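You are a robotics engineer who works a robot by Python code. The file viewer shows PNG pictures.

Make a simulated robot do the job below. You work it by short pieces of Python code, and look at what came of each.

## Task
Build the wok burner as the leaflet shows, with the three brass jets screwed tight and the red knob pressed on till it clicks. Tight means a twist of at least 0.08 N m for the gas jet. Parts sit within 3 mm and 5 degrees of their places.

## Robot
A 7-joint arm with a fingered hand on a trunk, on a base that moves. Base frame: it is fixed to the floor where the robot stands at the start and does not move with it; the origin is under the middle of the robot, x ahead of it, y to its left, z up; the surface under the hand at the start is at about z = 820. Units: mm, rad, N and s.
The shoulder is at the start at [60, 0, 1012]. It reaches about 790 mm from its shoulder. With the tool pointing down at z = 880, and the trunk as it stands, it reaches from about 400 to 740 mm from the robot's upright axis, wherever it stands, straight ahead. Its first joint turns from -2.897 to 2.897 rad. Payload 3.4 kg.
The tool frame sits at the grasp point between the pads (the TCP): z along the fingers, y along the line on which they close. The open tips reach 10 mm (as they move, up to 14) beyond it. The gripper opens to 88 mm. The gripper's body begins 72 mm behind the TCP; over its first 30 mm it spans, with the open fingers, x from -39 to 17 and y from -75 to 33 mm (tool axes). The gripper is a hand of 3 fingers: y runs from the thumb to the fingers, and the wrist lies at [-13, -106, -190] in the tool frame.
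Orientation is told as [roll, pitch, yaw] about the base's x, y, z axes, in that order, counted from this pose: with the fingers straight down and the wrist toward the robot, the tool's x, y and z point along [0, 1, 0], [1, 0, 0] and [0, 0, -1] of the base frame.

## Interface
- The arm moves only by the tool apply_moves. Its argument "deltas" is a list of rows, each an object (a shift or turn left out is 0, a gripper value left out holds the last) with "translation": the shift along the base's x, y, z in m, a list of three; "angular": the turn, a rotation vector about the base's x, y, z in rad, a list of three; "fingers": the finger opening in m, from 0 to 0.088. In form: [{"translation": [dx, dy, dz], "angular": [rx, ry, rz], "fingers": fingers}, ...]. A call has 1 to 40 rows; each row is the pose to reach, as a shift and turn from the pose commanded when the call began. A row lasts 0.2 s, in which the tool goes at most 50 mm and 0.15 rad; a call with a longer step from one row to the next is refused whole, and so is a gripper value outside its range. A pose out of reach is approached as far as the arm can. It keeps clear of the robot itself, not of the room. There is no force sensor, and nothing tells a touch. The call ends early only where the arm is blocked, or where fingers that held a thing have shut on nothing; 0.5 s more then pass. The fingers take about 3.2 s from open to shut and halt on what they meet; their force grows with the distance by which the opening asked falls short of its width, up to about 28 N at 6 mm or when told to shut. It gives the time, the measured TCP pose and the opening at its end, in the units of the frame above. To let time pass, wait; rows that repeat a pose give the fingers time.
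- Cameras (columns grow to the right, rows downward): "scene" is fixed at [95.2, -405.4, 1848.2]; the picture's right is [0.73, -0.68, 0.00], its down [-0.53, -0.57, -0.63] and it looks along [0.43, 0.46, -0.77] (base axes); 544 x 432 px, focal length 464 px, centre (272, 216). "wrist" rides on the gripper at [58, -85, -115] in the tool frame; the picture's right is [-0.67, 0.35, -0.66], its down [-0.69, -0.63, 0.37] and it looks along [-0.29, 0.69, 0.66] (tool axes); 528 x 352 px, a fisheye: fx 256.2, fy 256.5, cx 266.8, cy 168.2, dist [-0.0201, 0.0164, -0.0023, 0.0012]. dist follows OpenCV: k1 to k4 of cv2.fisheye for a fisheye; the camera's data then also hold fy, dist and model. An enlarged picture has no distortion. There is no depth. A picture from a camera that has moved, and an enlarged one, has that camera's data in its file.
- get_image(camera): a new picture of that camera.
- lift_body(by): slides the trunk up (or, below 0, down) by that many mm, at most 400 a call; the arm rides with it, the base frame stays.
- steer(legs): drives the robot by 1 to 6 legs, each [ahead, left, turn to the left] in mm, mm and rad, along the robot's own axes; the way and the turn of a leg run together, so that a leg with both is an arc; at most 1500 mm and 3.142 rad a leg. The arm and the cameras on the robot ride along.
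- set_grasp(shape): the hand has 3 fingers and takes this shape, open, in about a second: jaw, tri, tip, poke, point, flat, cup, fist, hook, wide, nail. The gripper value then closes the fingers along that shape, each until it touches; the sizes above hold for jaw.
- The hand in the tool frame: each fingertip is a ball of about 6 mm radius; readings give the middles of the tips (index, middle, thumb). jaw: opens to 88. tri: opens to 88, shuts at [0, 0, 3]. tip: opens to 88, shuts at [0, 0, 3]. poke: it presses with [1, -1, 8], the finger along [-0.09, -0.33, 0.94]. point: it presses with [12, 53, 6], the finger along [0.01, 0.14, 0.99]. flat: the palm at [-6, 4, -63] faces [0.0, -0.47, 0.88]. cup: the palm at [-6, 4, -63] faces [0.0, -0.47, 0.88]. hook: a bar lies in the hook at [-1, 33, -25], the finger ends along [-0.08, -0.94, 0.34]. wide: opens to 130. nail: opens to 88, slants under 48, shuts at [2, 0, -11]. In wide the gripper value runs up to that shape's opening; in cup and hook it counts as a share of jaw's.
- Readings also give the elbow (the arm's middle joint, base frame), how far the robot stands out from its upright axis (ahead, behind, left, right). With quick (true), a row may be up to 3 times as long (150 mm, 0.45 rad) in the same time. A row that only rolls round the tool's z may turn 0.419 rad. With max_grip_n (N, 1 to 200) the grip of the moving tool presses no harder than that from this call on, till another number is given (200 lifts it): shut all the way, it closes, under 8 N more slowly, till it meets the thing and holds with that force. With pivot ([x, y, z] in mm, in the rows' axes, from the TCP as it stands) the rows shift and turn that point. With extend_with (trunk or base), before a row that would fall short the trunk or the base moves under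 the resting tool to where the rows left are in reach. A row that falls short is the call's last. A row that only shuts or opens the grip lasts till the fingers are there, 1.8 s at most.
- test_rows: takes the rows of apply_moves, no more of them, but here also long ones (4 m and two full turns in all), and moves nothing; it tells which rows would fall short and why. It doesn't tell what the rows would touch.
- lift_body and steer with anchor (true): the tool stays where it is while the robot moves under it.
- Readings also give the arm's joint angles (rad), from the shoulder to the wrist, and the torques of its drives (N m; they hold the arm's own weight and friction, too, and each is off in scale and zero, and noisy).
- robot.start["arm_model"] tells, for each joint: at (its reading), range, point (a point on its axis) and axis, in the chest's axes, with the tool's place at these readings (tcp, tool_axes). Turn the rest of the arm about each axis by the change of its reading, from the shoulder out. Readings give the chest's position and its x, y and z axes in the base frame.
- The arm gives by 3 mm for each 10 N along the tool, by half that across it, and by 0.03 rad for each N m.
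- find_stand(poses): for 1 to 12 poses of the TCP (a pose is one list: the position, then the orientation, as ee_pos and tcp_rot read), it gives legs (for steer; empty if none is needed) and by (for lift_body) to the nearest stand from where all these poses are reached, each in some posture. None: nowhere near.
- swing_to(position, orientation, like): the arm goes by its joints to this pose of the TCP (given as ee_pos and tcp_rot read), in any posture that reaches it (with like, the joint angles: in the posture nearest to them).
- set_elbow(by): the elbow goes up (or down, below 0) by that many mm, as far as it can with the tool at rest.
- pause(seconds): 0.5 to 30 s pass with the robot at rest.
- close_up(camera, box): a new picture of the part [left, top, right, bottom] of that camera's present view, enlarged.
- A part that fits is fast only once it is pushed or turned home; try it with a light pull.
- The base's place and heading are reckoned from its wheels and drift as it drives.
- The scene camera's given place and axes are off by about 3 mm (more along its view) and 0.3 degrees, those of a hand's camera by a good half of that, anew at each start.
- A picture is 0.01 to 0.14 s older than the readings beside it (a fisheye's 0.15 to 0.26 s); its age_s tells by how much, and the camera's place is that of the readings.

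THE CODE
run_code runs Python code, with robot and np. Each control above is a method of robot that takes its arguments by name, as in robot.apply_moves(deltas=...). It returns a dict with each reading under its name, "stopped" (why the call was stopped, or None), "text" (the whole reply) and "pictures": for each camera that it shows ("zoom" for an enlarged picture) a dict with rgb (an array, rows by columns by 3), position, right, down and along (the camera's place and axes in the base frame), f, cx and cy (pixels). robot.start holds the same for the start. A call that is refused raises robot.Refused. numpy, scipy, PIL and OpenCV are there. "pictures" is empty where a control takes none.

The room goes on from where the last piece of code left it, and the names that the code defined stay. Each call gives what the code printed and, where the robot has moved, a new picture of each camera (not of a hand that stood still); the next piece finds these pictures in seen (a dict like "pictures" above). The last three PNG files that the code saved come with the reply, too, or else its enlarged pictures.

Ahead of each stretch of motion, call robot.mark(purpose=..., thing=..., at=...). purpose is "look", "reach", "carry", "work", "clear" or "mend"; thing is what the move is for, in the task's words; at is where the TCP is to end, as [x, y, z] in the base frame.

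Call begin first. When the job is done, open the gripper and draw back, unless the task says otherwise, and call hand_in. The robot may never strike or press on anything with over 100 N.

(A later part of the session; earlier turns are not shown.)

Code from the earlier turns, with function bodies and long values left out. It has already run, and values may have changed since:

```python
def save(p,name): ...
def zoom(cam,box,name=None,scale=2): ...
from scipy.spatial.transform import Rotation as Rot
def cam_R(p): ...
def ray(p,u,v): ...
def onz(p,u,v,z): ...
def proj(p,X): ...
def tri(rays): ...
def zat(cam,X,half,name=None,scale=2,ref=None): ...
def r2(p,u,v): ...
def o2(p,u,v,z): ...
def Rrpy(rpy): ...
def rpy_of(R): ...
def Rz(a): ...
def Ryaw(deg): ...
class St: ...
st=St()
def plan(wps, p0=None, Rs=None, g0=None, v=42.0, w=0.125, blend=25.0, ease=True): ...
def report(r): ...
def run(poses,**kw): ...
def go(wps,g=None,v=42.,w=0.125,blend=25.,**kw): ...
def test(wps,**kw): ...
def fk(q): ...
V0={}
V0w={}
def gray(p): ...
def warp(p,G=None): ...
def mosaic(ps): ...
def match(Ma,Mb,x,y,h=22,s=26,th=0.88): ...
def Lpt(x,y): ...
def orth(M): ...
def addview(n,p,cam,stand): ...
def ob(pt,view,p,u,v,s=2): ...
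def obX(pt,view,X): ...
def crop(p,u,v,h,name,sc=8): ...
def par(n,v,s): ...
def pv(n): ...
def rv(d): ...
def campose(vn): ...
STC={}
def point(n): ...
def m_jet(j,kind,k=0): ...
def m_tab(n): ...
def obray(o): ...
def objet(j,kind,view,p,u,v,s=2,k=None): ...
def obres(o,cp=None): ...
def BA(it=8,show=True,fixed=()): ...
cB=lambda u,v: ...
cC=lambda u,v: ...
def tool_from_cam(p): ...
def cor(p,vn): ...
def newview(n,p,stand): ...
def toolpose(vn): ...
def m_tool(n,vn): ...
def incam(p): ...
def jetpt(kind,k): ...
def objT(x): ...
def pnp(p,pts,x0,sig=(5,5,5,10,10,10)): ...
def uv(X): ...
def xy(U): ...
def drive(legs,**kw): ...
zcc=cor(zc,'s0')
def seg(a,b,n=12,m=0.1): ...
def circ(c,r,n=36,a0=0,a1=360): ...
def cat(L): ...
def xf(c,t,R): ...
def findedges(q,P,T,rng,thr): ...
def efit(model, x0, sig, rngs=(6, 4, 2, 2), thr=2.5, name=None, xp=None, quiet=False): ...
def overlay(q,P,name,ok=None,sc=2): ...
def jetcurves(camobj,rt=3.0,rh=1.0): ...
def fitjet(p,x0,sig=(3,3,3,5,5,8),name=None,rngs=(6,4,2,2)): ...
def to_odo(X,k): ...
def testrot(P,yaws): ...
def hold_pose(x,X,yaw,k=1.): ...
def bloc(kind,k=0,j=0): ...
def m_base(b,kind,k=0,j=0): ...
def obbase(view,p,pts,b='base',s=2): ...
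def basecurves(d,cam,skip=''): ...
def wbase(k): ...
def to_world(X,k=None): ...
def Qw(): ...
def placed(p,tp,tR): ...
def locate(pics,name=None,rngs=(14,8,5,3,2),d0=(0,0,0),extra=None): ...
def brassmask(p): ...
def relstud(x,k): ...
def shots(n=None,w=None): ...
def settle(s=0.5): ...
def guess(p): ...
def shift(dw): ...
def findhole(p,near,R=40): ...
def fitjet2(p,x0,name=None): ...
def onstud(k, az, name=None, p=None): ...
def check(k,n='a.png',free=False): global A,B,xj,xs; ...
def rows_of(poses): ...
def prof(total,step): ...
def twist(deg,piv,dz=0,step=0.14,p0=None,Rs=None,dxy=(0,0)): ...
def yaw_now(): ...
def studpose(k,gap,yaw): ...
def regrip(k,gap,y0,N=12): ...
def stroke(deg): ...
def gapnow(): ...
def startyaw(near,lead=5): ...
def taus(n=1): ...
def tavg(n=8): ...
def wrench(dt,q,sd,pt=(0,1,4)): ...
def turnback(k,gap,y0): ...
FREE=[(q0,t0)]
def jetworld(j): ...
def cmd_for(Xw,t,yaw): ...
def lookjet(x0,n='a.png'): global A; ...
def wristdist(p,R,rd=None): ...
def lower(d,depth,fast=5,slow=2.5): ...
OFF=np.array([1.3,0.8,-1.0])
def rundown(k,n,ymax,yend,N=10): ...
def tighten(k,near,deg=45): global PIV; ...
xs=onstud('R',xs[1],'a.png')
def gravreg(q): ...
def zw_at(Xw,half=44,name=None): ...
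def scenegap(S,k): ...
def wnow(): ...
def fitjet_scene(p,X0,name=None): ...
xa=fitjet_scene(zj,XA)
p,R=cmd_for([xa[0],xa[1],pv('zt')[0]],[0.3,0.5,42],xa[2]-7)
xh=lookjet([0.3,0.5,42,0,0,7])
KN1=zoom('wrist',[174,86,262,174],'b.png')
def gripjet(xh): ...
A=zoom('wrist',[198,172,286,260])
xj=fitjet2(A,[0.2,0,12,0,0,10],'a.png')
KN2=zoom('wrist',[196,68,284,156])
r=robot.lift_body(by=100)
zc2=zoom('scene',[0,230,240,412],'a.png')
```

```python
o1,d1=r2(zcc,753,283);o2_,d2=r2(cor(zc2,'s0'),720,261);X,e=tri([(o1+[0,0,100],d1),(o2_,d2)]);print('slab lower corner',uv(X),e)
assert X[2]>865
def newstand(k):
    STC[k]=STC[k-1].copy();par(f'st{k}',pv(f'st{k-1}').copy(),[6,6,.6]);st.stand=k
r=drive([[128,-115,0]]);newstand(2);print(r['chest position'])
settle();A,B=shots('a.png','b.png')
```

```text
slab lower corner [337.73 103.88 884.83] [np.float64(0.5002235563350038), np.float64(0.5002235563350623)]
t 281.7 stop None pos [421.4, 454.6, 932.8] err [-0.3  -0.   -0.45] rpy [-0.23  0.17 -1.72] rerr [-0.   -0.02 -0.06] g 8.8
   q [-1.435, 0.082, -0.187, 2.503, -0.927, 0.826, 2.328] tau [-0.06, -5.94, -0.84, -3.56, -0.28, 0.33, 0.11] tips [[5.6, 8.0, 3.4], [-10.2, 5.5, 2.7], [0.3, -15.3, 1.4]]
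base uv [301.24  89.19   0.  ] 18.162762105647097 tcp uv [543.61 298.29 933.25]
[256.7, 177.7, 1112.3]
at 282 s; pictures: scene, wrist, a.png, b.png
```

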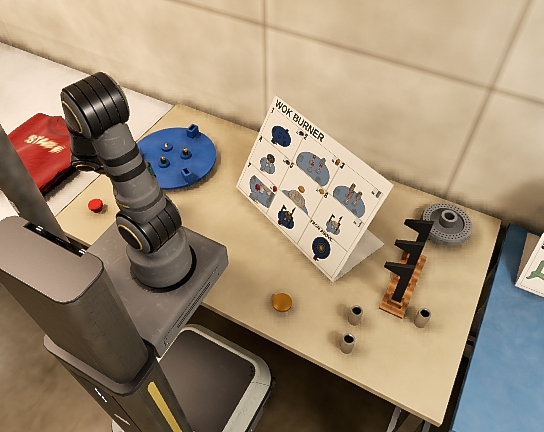

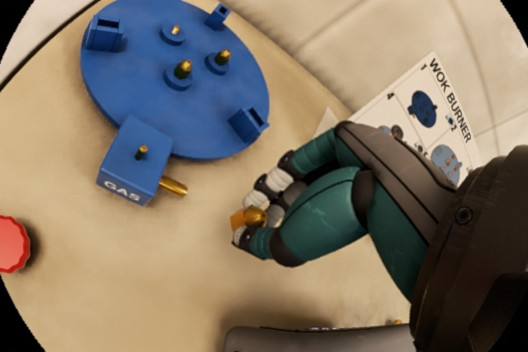

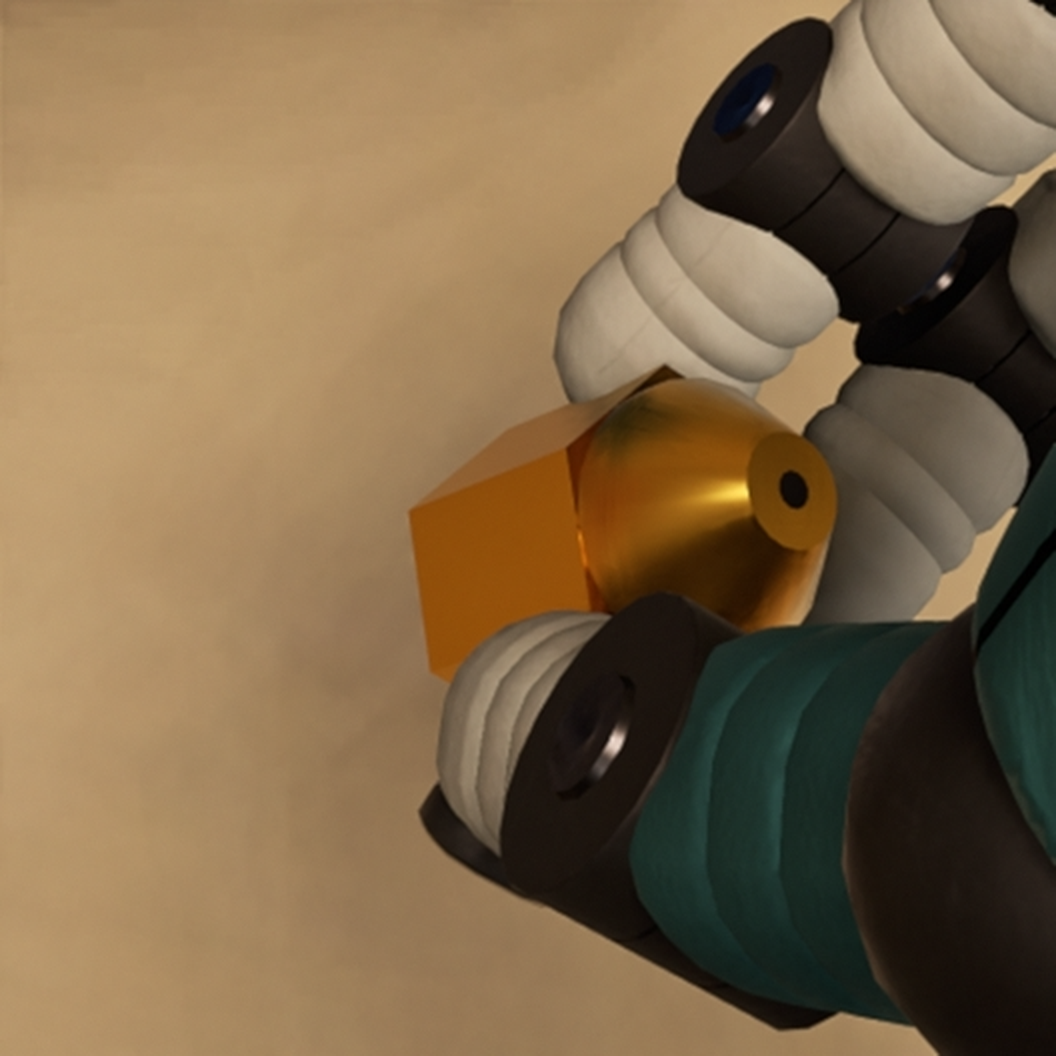

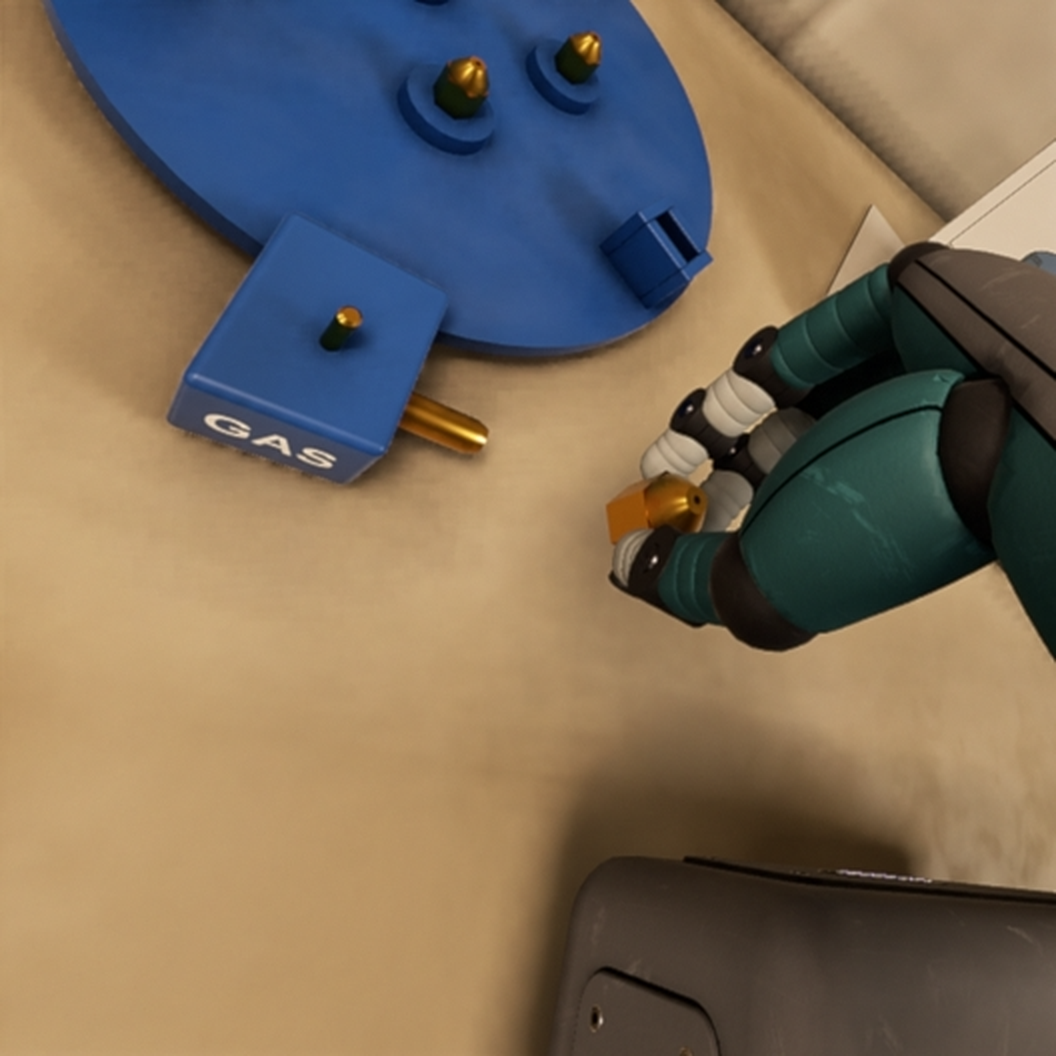

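```python
def restand(pics,name=None):
    global OFF
    tp0,tR0=guess(pics[0]);tp,tR=locate(pics,name=name);s=pv(f'st{st.stand}');o=to_odo(tp0,st.stand)
    s[2]+=np.degrees(Rot.from_matrix(tR@tR0.T).as_rotvec()[2]);s[:2]+=(tp-to_world(o))[:2]
    OFF=tp-to_world(st.p);print('stand',s,'OFF',OFF)
B2=zoom('wrist',[70,0,290,210]);restand([B2],'a.png')
xj=fitjet2(A,xj)
print([(y,round(wristdist(*studpose('L',2,y)))) for y in (160,150,140,130,-30,-40,-50,-60)])
p,R=hold_pose(xj,to_odo(wbase(('stud','L'))-OFF,2)+[0,0,9],143)
wp=[(p+[0,0,42],R,None),(p,R,None)];test(wp,v=32,blend=15)
testrot(p-[0,0,20],[60,143,60,-45])
```

```text
fit [-0.4  -1.32 -0.23 -0.04 -0.01  0.2 ] +- [0.19 0.24 0.19 0.03 0.04 0.08] n 389 med px 0.11
true tool [417.74 457.9  931.24] minus cmd [-0.63 -1.26 -2.02] rot [-0.04 -0.02  0.2 ]
stand [-4.6   4.34  0.43] OFF [-0.22  0.06 -2.02]
fit [ 1.21 -2.26 12.56  0.77 -0.39 11.98  3.    0.94] +- [0.06 0.1  0.16 0.13 0.14 0.25 0.02 0.03] n 93 med px 0.15
fit [ 1.33 -2.45 12.25  0.69 -0.5  11.98  3.01  0.94] +- [0.08 0.14 0.22 0.14 0.15 0.27 0.02 0.02] n 93 med px 0.13
[(160, 567), (150, 550), (140, 533), (130, 514), (-30, 512), (-40, 531), (-50, 549), (-60, 566)]
24 rows every row is in reach
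fingertips at the last pose, as now bent (base frame): [[591.0, 627.0, 878.0], [602.0, 638.0, 878.0], [612.0, 618.0, 879.0]]
every row is in reach
fingertips at the last pose, as now bent (base frame): [[610.0, 625.0, 858.0], [598.0, 615.0, 858.0], [590.0, 637.0, 859.0]]
at 282 s; pictures: scene, wrist, a.png
```

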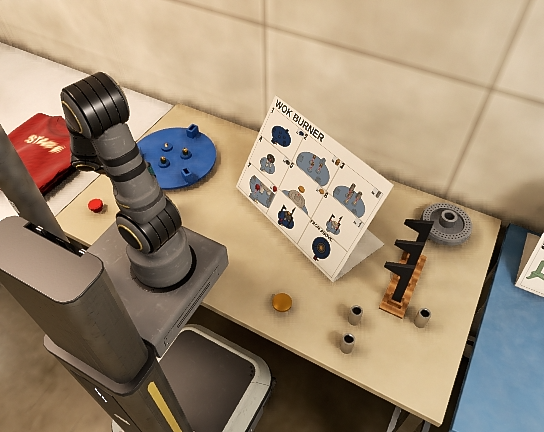

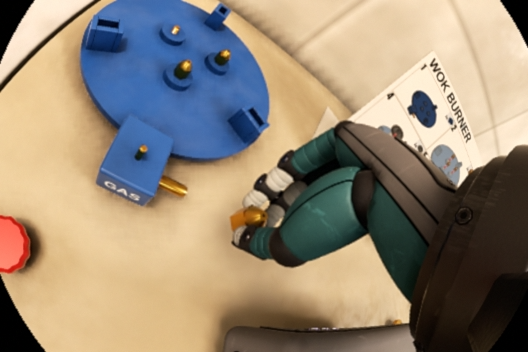

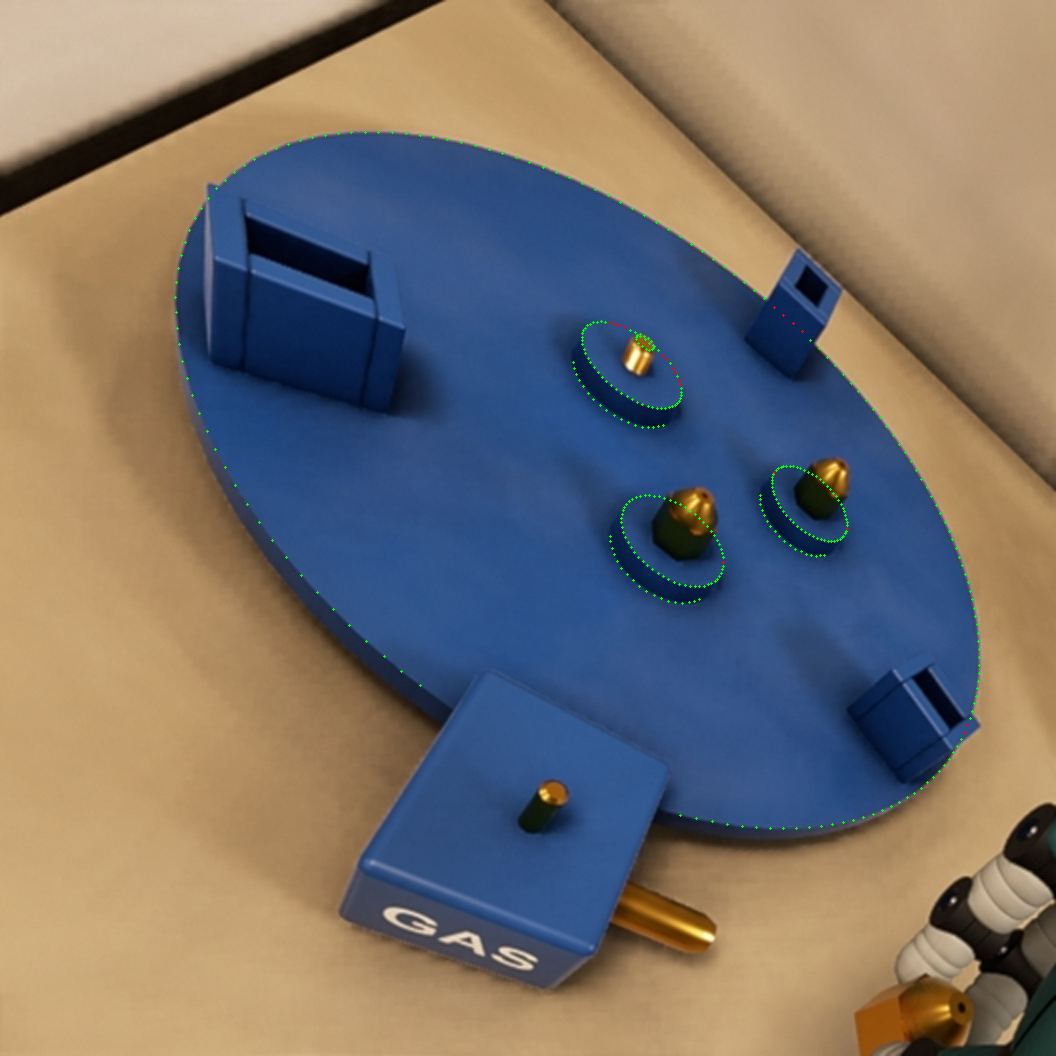

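```python
robot.mark(purpose='carry',thing='brass jet',at=(p-[0,0,16]).tolist())
r=go(wp,v=32,blend=15,max_grip_n=9)
d=check('L',free=True);print(st.last['chest position'])
```

```text
t 288.2 stop None pos [600.3, 625.6, 880.8] err [-0.66 -2.06 -0.43] rpy [ -0.74   0.57 142.9 ] rerr [-0.   -0.09 -0.1 ] g 7.6
   q [-0.312, 1.112, 0.307, 1.021, -2.747, -1.15, 1.234] tau [0.22, -15.9, 0.98, -4.18, 0.36, -0.01, 0.06] tips [[5.2, 7.6, 4.3], [-8.6, 5.8, 1.5], [0.1, -13.3, 1.8]]
fit [ 0.5   0.32  0.32 -0.03  0.06 -0.07] +- [0.03 0.04 0.06 0.05 0.04 0.03] n 349 med px 0.24
true tool [596.3  631.4  878.91] minus cmd [ 0.36 -0.83 -2.32] rot [-0.01 -0.1  -0.1 ]
fit [ 1.19 -2.08 12.11 -1.2   0.6  11.02  2.96  0.94] +- [0.07 0.11 0.18 0.13 0.16 0.27 0.02 0.02] n 87 med px 0.19
fit [ 1.06 -1.93 12.4  -1.17  0.78 10.85  2.97  0.95] +- [0.11 0.16 0.28 0.15 0.2  0.29 0.02 0.03] n 86 med px 0.15
foot minus stud top [ 0.35 -0.37  8.54] tilt [-2.23 -0.72] flat az 154.1
[257.2, 178.2, 1112.2]
at 289 s; pictures: scene, wrist, a.png
```

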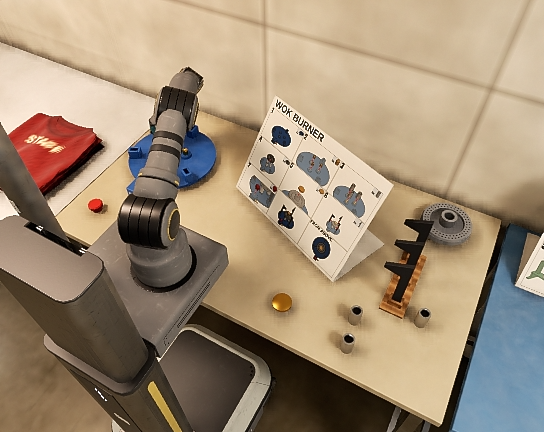

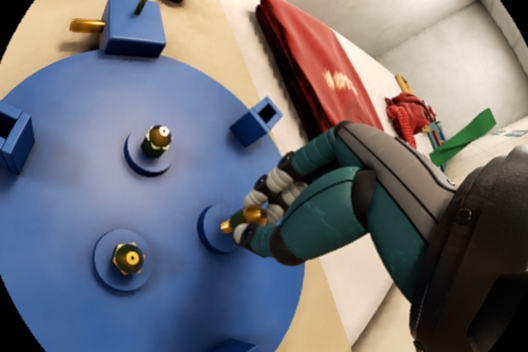

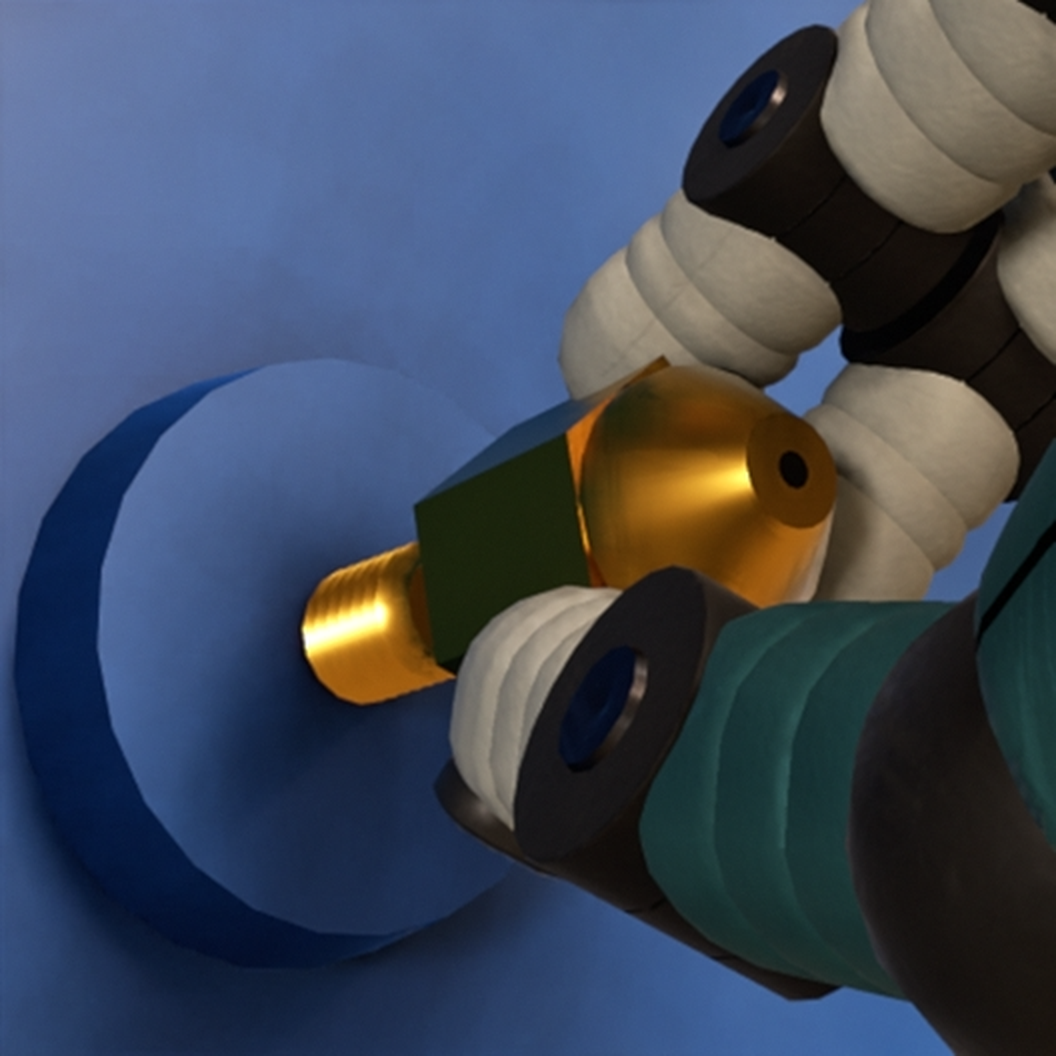

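```python
def upright(x):
    # commanded turn that sets the held part's axis upright, about its foot
    t,Ro=objT(x);z=Qw().T@st.tR@Ro[:,2];ax=np.cross(z,[0,0,1.]);Rn=Rot.from_rotvec(ax).as_matrix()@st.R;return st.R@t-Rn@t,Rn
def lower(d,depth,x=None,fast=5,slow=2.5,top=1):
    e,Rn=(np.zeros(3),st.R) if x is None else upright(x)
    a=shift(-d+[0,0,max(d[2]*.5,top+.5)])+e;b=shift(-d+[0,0,top])+e;c=shift(-d-[0,0,depth])+e;n=int(np.ceil((depth+top)/slow))
    ps=plan([(a,Rn,None),(b,None,None)],v=fast,blend=1.5,ease=False)+[(b+(c-b)*(i+1)/n,Rn,None) for i in range(n)]
    return run(ps)
st.skip='FRL'
r=lower(d,7.0,xj);check('L');AZL=xs[1]
print('jet in tool',st.tR.T@(wbase(('stud','L'))+[0,0,xs[0]+7]-st.tp))
print(robot.test_rows(deltas=rows_of(twist(-185,[1,-1.5,5],step=0.145)))['text'])
```

```text
t 290.2 stop None pos [601.7, 625.8, 866.3] err [ 0.6  -2.39  0.6 ] rpy [  1.15  -0.8  142.78] rerr [ 0.02 -0.09 -0.21] g 7.6
   q [-0.398, 1.169, 0.141, 0.937, -2.587, -1.223, 1.183] tau [-1.09, -14.09, 0.45, -3.78, 0.27, -0.15, 0.14] tips [[5.0, 8.3, 2.4], [-8.6, 5.8, 1.5], [-0.2, -12.8, 1.5]]
fit [ 0.23  0.03  0.11 -0.07 -0.04  0.05] +- [0.03 0.03 0.05 0.05 0.03 0.03] n 325 med px 0.25
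true tool [596.02 631.67 864.1 ] minus cmd [-0.05 -1.09 -1.61] rot [-0.08 -0.15 -0.06]
on stud L : hole miss 0.04 gap to boss by hole 3.95 by edges 3.93 flat az 154.6
jet in tool [ 0.75 -2.01  5.33]
every row is in reach
fingertips at the last pose, as now bent (base frame): [[611.0, 622.0, 863.0], [599.0, 614.0, 863.0], [591.0, 633.0, 863.0]]
at 291 s; pictures: scene, wrist, a.png
```

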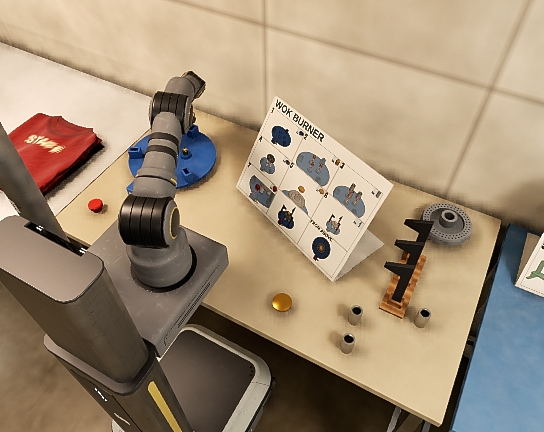

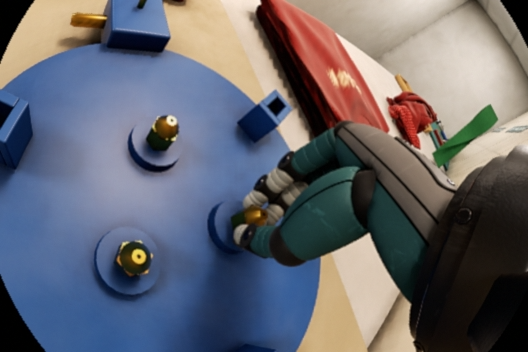

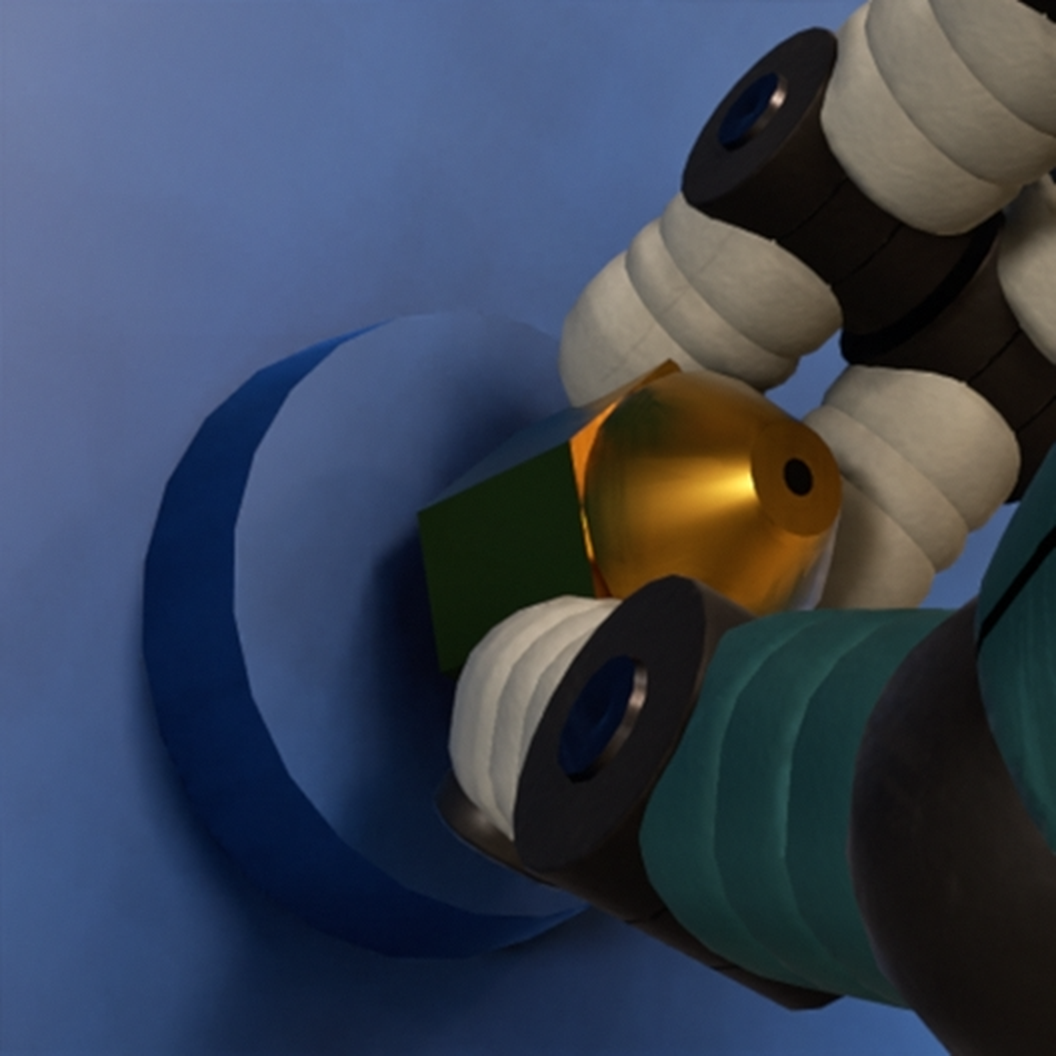

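```python
robot.mark(purpose='work',thing='brass jet',at=st.p.tolist())
r=run(twist(-186,[0.8,-1.6,5],dz=-0.5,step=0.145));check('L')
print('jet in tool',st.tR.T@(wbase(('stud','L'))+[0,0,xs[0]+7]-st.tp),st.last['chest position']);wnow()
```

```text
t 296.3 stop None pos [601.3, 621.8, 866.5] err [-0.97 -3.05  1.3 ] rpy [  1.32  -1.03 -43.14] rerr [-0.04 -0.19 -0.13] g 7.4
   q [-0.646, 1.154, 0.436, 1.047, -1.025, 1.44, 2.351] tau [-1.69, -13.88, 1.95, -3.89, 0.24, -0.02, 0.04] tips [[5.2, 8.8, 3.4], [-8.8, 6.0, 3.1], [-0.4, -12.8, 1.6]]
fit [ 0.05  0.81 -0.03  0.01 -0.   -0.  ] +- [0.03 0.03 0.05 0.03 0.04 0.06] n 292 med px 0.3
true tool [596.57 628.48 863.61] minus cmd [-0.69 -0.95 -1.6 ] rot [-0.11 -0.09  0.03]
on stud L : hole miss 0.02 gap to boss by hole 3.23 by edges 3.24 flat az -31.0
jet in tool [ 1.2  -0.64  5.55] [255.3, 178.7, 1110.4]
wrench by hand [-0.498, 1.358, -1.402, 0.059, -0.03, 0.056] +- [0.401, 0.435, 0.346, 0.09, 0.074, 0.061] res [ 0.11 -0.24  0.01  0.28 -0.   -0.02  0.  ]
at 297 s; pictures: scene, wrist, a.png
```

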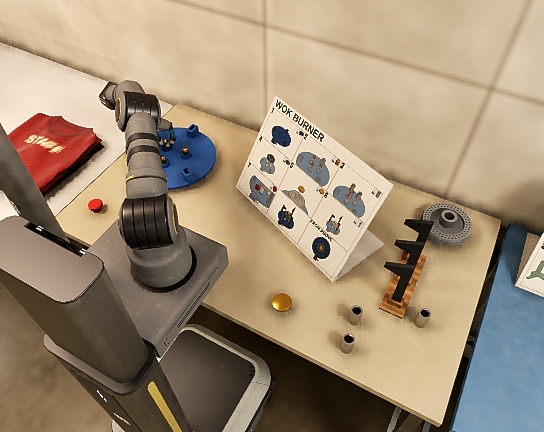

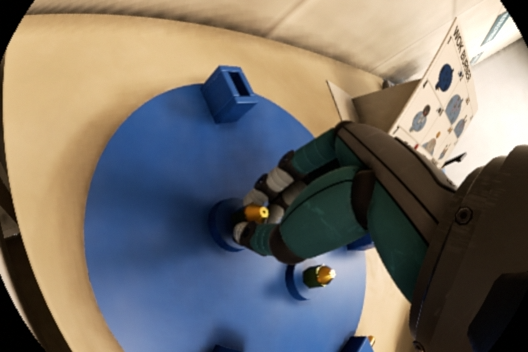

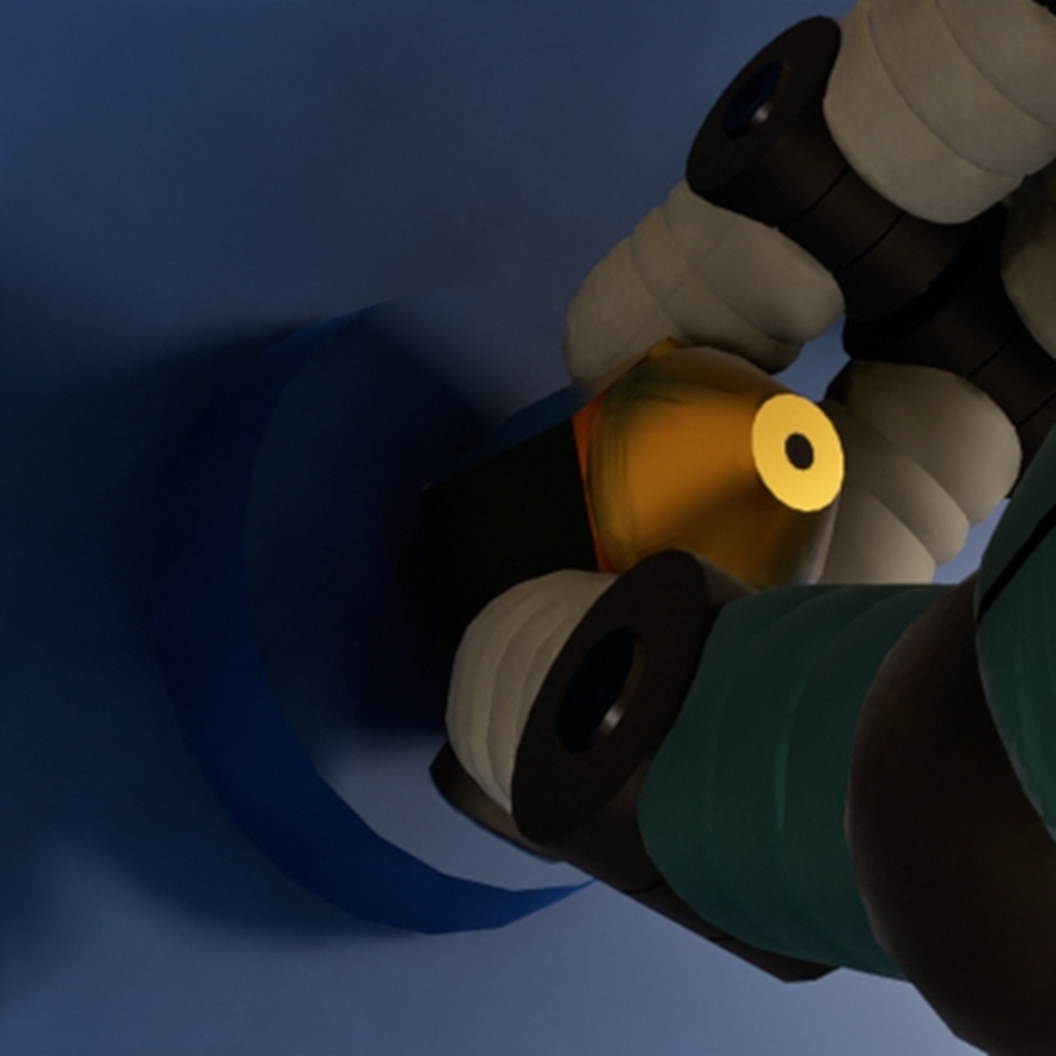

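```python
OFF=np.array([-0.1,-0.9,-2.0]);PIV=np.array([0.4,0.9,0])
r=rundown('L',4,142,-42)
if not r['stopped'] and gapnow()<0.9: r=rundown('L',1,142,-36)
print(st.last['chest position'])
```

```text
t 305.2 stop None pos [603.2, 625.3, 864.2] err [ 0.07 -0.6  -0.18] rpy [  0.17  -0.06 141.58] rerr [-0.1   0.15 -0.42] g 8.3
   q [-0.443, 1.138, 0.038, 0.99, -2.484, -1.197, 1.136] tau [0.2, -15.71, -0.28, -4.61, 0.21, -0.32, 0.15] tips [[5.0, 10.5, 4.4], [-9.3, 5.6, 2.0], [-0.5, -10.4, 2.4]]
t 310.6 stop None pos [598.8, 622.4, 863.3] err [-2.44 -4.05 -0.44] rpy [ -0.17  -0.23 -42.11] rerr [-0.28 -0.06 -0.11] g 7.8
   q [-0.728, 1.138, 0.276, 1.028, -0.873, 1.384, 2.271] tau [-0.78, -16.2, 0.05, -5.56, -0.6, -0.21, 0.25] tips [[5.8, 11.1, 2.9], [-8.9, 7.0, 3.0], [0.9, -10.7, 1.1]]
fit [-0.2   0.69 -0.02  0.08  0.03  0.1 ] +- [0.04 0.03 0.06 0.04 0.04 0.06] n 299 med px 0.33
true tool [594.76 629.39 861.31] minus cmd [-1.46 -1.63 -2.43] rot [-0.23 -0.04 -0.01]
on stud L : hole miss 0.03 gap to boss by hole 2.66 by edges 2.63 flat az -30.1
t 319.7 stop None pos [603.1, 624.9, 863.5] err [-0.03 -1.   -0.26] rpy [  0.11  -0.06 142.09] rerr [-0.06  0.12  0.09] g 9.9
   q [-0.492, 1.141, -0.056, 0.986, -2.396, -1.225, 1.1] tau [-0.48, -15.24, -0.18, -4.47, 0.44, -0.33, 0.12] tips [[5.4, 12.4, 3.5], [-9.3, 8.0, 2.9], [0.6, -10.5, 2.5]]
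t 325.1 stop None pos [597.8, 625.3, 862.6] err [-3.44 -1.15 -0.52] rpy [ -0.17  -0.23 -41.83] rerr [-0.28 -0.06  0.17] g 9.4
   q [-0.719, 1.141, 0.293, 1.03, -0.887, 1.388, 2.272] tau [0.8, -15.0, -1.14, -4.54, -0.75, 0.43, 0.19] tips [[4.6, 13.0, 2.7], [-9.8, 8.2, 1.9], [0.9, -8.9, 1.4]]
fit [-0.32 -0.06  0.57  0.05 -0.02  0.11] +- [0.03 0.03 0.06 0.04 0.04 0.06] n 308 med px 0.31
true tool [594.1  630.15 860.91] minus cmd [-2.13 -0.86 -2.22] rot [-0.26  0.01  0.26]
on stud L : hole miss 0.01 gap to boss by hole 2.05 by edges 2.02 flat az -32.2
t 333.9 stop None pos [603.2, 624.6, 862.5] err [ 0.07 -1.3  -0.65] rpy [  0.11   0.23 141.75] rerr [-0.23 -0.11 -0.03] g 7.3
   q [-0.464, 1.141, 0.002, 0.991, -2.45, -1.203, 1.121] tau [-0.33, -15.73, -0.2, -3.95, 0.35, -0.35, 0.13] tips [[5.5, 11.9, 3.5], [-9.0, 6.8, 3.3], [0.2, -11.3, 2.5]]
t 339.4 stop None pos [598.1, 624.3, 862.2] err [-3.14 -2.15 -0.31] rpy [ -0.29  -0.11 -42.4 ] rerr [-0.29  0.11 -0.4 ] g 5.8
   q [-0.716, 1.148, 0.302, 1.016, -0.89, 1.398, 2.274] tau [0.03, -16.66, 0.56, -5.53, -0.71, -0.21, 0.19] tips [[5.8, 12.3, 3.1], [-9.0, 6.8, 3.3], [1.1, -10.6, 3.4]]
fit [ 0.12  0.35 -0.02  0.1   0.07  0.14] +- [0.03 0.03 0.05 0.03 0.04 0.06] n 316 med px 0.29
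true tool [594.52 630.03 860.48] minus cmd [-1.7  -0.98 -2.03] rot [-0.3   0.24 -0.1 ]
on stud L : hole miss 0.04 gap to boss by hole 1.36 by edges 1.35 flat az -32.7
t 348.3 stop None pos [604.2, 625.4, 863.3] err [ 1.07 -0.49  0.82] rpy [  0.17   0.11 141.29] rerr [-0.21  0.02  0.01] g 8.7
   q [-0.489, 1.138, -0.049, 0.997, -2.4, -1.211, 1.112] tau [-0.25, -15.97, -0.5, -4.05, 0.28, -0.27, 0.1] tips [[5.0, 11.1, 2.5], [-9.0, 6.8, 3.3], [0.2, -10.2, 2.0]]
t 353.7 stop None pos [599.1, 624.9, 861.3] err [-2.14 -1.55 -0.55] rpy [ -0.4   -0.34 -42.11] rerr [-0.53  0.01 -0.11] g 7.8
   q [-0.709, 1.154, 0.316, 1.016, -0.906, 1.403, 2.276] tau [-0.76, -14.89, 0.31, -4.67, -0.42, -0.24, 0.22] tips [[5.0, 11.1, 2.5], [-8.6, 6.0, 3.1], [-0.6, -10.1, 1.6]]
fit [ 0.08 -0.27  0.    0.05  0.01  0.17] +- [0.03 0.03 0.05 0.03 0.04 0.06] n 303 med px 0.29
true tool [594.82 629.8  859.88] minus cmd [-1.4  -1.22 -1.96] rot [-0.45  0.05 -0.07]
on stud L : hole miss 0.02 gap to boss by hole 0.77 by edges 0.73 flat az -32.9
t 362.4 stop None pos [603.9, 624.5, 860.9] err [ 0.77 -1.39 -0.96] rpy [  0.06   0.23 141.06] rerr [-0.19 -0.14 -0.05] g 8.8
   q [-0.468, 1.136, -0.009, 1.004, -2.436, -1.192, 1.121] tau [-0.29, -15.53, -0.23, -4.26, 0.3, -0.32, 0.12] tips [[5.0, 11.1, 2.5], [-9.2, 8.5, 3.4], [-0.6, -10.1, 1.6]]
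t 367.8 stop None pos [600.2, 624.0, 861.5] err [-1.01 -2.35  0.25] rpy [ -0.11  -0.11 -35.98] rerr [-0.16 -0.03  0.02] g 8.1
   q [-0.656, 1.117, 0.387, 1.119, -1.012, 1.342, 2.262] tau [0.12, -16.1, 0.35, -4.96, -0.71, 0.12, 0.28] tips [[4.1, 10.8, 3.0], [-9.2, 8.5, 3.4], [-1.8, -10.7, 1.8]]
fit [-0.07  0.69 -0.21  0.11 -0.    0.04] +- [0.03 0.03 0.05 0.04 0.04 0.05] n 285 med px 0.25
true tool [595.22 630.02 859.13] minus cmd [-0.98 -0.89 -2.12] rot [-0.23 -0.06  0.16]
on stud L : hole miss 0.02 gap to boss by hole 0.25 by edges 0.24 flat az -9.6
[255.6, 178.7, 1113.2]
at 368 s; pictures: scene, wrist, a.png
```

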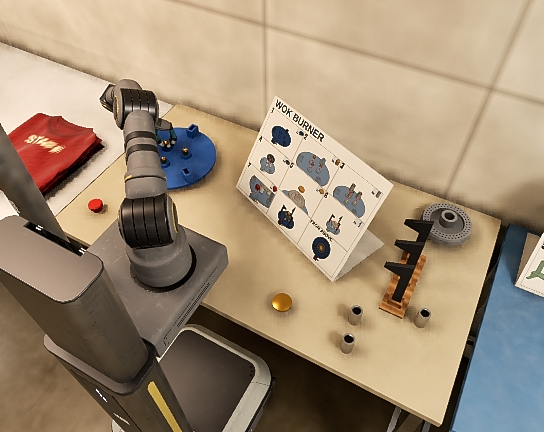

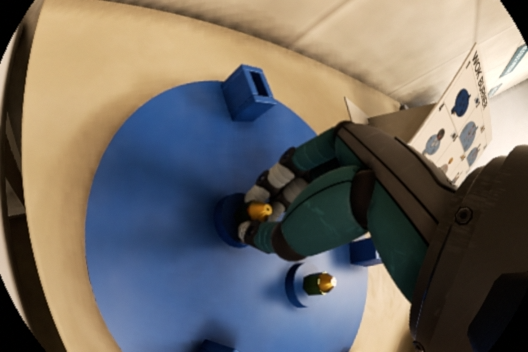

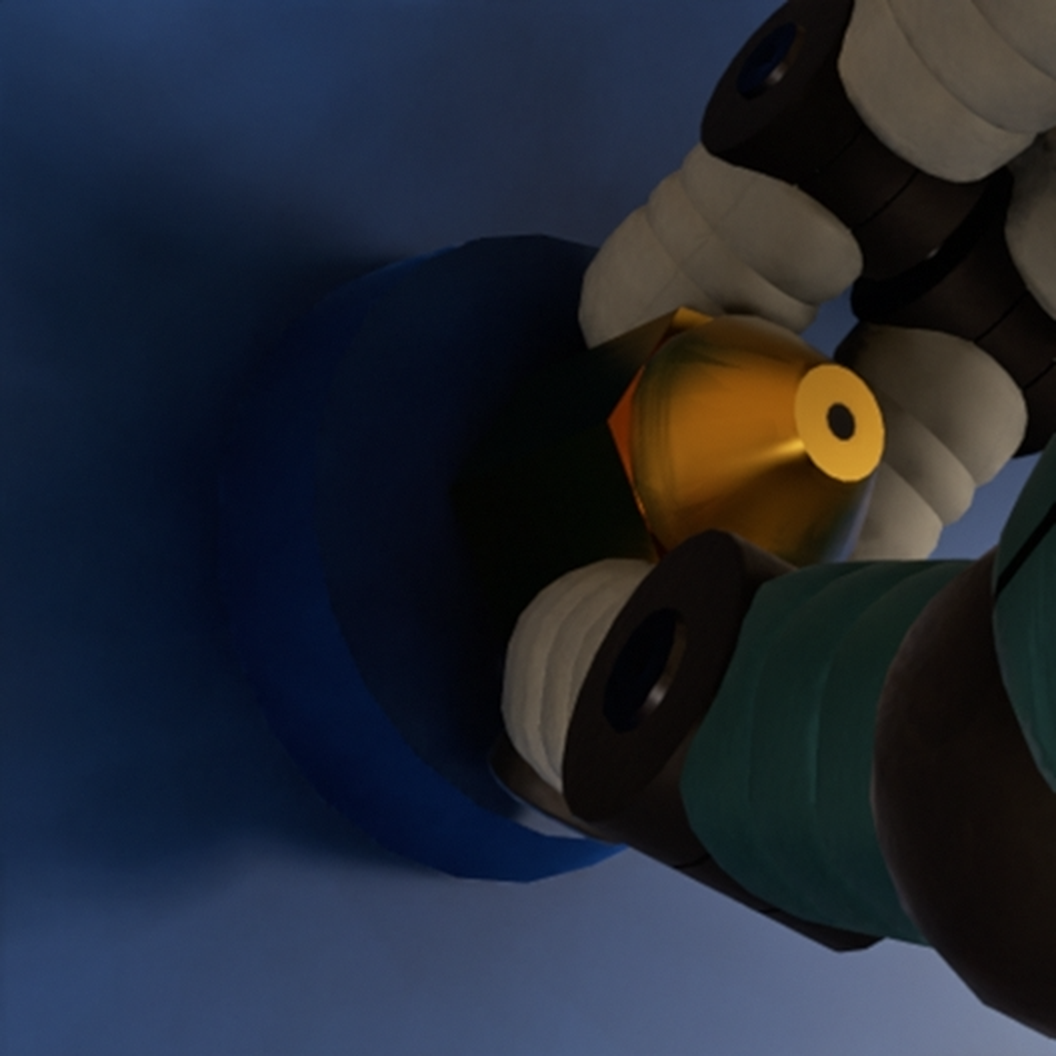

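```python
OFF=np.array([-0.8,-1.0,-2.0]);PIV=np.array([-0.5,1.6,0])
r=regrip('L',0.0,0,N=22)
r=run(twist(-48,PIV,step=0.1));check('L');print(st.last['fingertips']);wnow();print('target',(AZL+30)%60-30)
```

```text
t 372.9 stop None pos [599.7, 626.8, 861.2] err [-1.58  0.06  0.07] rpy [ 0.   -0.11 -0.17] rerr [-0.   -0.11 -0.17] g 8.5
   q [-0.578, 0.895, 0.365, 1.545, -1.285, 0.89, 2.035] tau [0.91, -14.4, -0.05, -4.49, -0.4, 0.77, 0.05] tips [[6.4, 9.9, 3.6], [-10.2, 11.3, 2.8], [0.2, -9.4, 1.7]]
t 375.7 stop None pos [601.0, 628.6, 860.3] err [-1.18  0.84 -0.83] rpy [  0.23  -0.11 -47.61] rerr [ 0.07 -0.25  0.39] g 8.8
   q [-0.698, 1.218, 0.361, 0.906, -0.915, 1.48, 2.325] tau [1.89, -15.5, -0.95, -3.77, -0.41, 2.06, 0.14] tips [[7.1, 6.8, 1.3], [-10.2, 11.3, 2.8], [-3.7, -8.9, 0.8]]
fit [ 0.42  1.3  -1.04  0.09 -0.07  0.16] +- [0.03 0.03 0.06 0.03 0.04 0.06] n 291 med px 0.31
true tool [596.22 633.37 857.95] minus cmd [-0.93  1.03 -3.18] rot [-0.01 -0.09  0.49]
on stud L : hole miss 0.01 gap to boss by hole 0.24 by edges 0.14 flat az -25.8
[[9.0, 4.7, 1.5], [-9.1, 9.9, 2.5], [-2.0, -8.8, 0.6]]
wrench by hand [1.487, -4.299, 2.479, 0.035, 0.024, -0.157] +- [0.404, 0.433, 0.336, 0.089, 0.075, 0.058] res [ 0.15 -0.06  0.17  0.07 -0.   -0.01 -0.  ]
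target -25.387483504110037
at 376 s; pictures: scene, wrist, a.png
```

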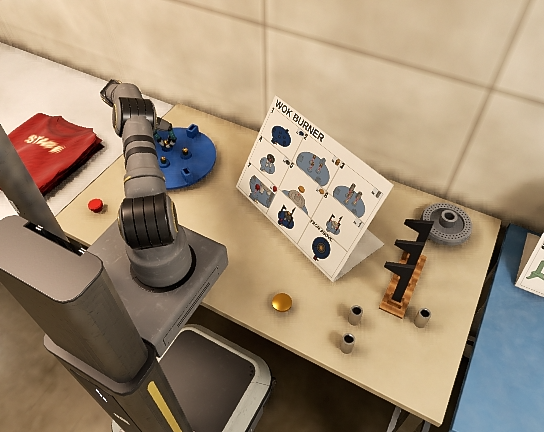

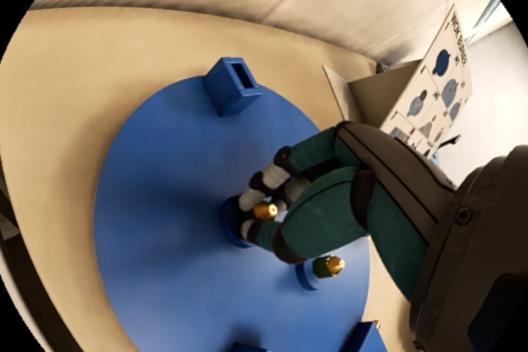

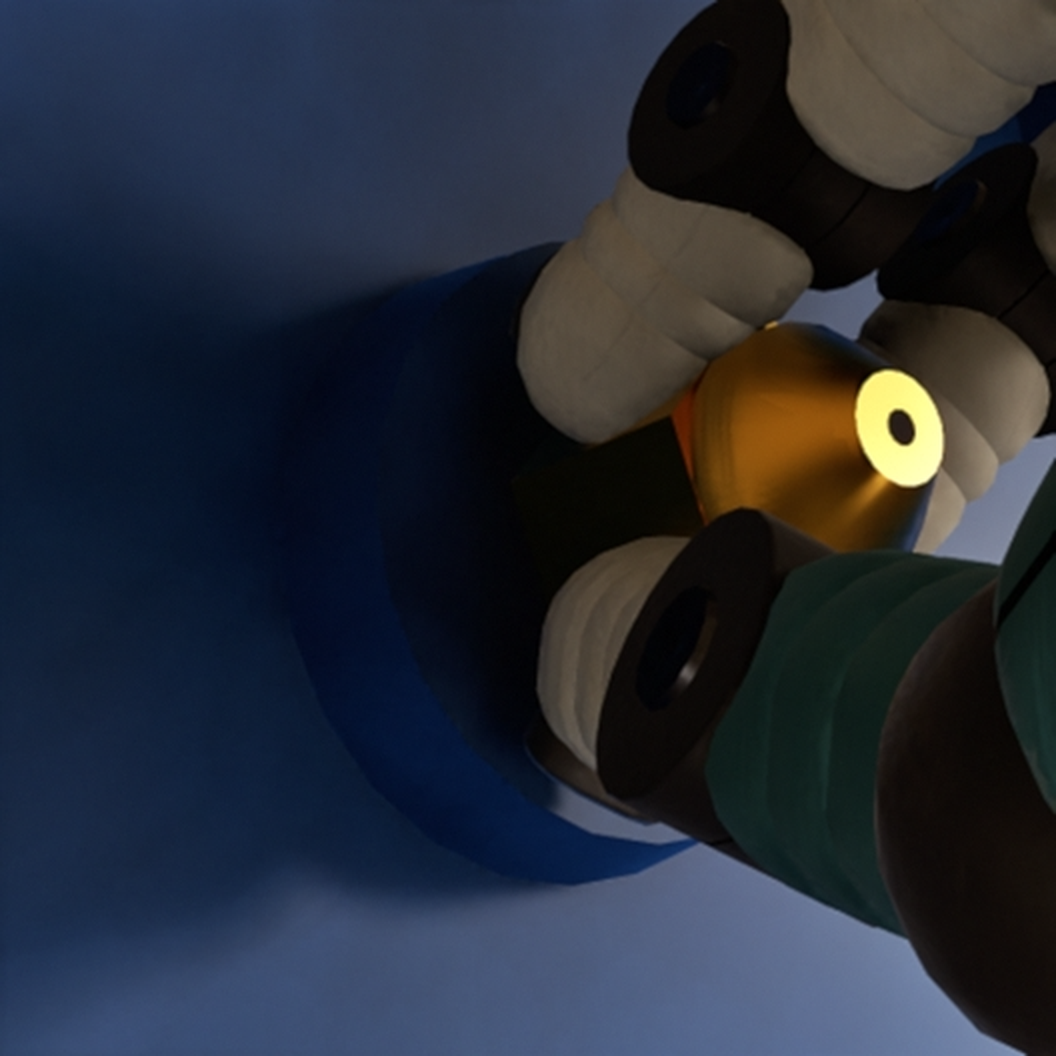

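```python
robot.mark(purpose='clear',thing='brass jet',at=st.p.tolist())
r=run([(st.p,st.R,42)]);check('L');FREE.append((np.array(st.last['joint angles']),np.array(st.last['joint torques'])))
S=zoom('scene',[126,120,217,205],'b.png');scenegap(S,'R')
def tubecurves(cam,ro,ri,h,bottom=True,ri2=None):
    a=np.degrees(np.arctan2(cam[1],cam[0]));b=np.degrees(np.arccos(min(1,ro/np.hypot(cam[0],cam[1]))))
    L=[circ([0,0,h],ro,48),circ([0,0,h],ri,40)]
    if bottom: L.append(circ([0,0,0],ro,20,a-b+8,a+b-8))
    for s in(-1,1):
        e=ro*np.array([np.cos(np.radians(a+s*b)),np.sin(np.radians(a+s*b)),0]);L.append(seg(e,e+[0,0,h],24,0.04))
    return cat(L)
T0=[pv('Pt1 top'),pv('Pt2 top'),pv('Pt3 top')];zt=pv('zt')[0]
tv=[(0,cor(V0['t12'],'s0')),(1,cor(V0['t12'],'s0')),(2,cor(V0['t3'],'s0')),(0,cor(V0w['t12'],'w0')),(1,cor(V0w['t12'],'w0')),(2,cor(V0w['t3'],'w0'))]
def mod(x):
    out=[]
    for i,q in tv:
        t=np.array([x[2*i],x[2*i+1],zt]);out.append((q,*xf(tubecurves(q['position']-t,*x[6:9]),t,np.eye(3))))
    return out
xt=efit(mod,[*T0[0][:2],*T0[1][:2],*T0[2][:2],14,10.5,49],[2]*6+[2,2,3],rngs=(5,3,2,2),name=[None,None,None,None,'c.png'])
```

```text
t 377.7 stop None pos [601.1, 625.6, 860.7] err [-1.08 -2.16 -0.43] rpy [ -0.11  -0.23 -47.96] rerr [-0.25 -0.07  0.04] g 41.9
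   q [-0.696, 1.218, 0.361, 0.904, -0.911, 1.489, 2.325] tau [-0.01, -15.55, 0.33, -4.3, -0.37, 0.33, 0.11] tips [[5.0, 27.0, 3.2], [-8.9, 26.3, 2.9], [-0.3, -28.5, 2.0]]
fit [ 0.01  0.28  0.24  0.07 -0.02  0.04] +- [0.03 0.03 0.05 0.03 0.04 0.05] n 302 med px 0.27
true tool [596.83 631.7  859.31] minus cmd [-0.32 -0.64 -1.82] rot [-0.06 -0.05  0.17]
on stud L : hole miss 0.02 gap to boss by hole 0.17 by edges 0.11 flat az -25.2
R scene gap -0.02 miss 0.14
fit [ 587.51 -159.04  521.24 -192.81  697.92 -270.84   14.39   10.52   49.58] +- [0.04 0.02 0.03 0.02 0.04 0.03 0.01 0.02 0.06] n 923 med px 0.33
at 378 s; pictures: scene, wrist, a.png, b.png, c.png
```

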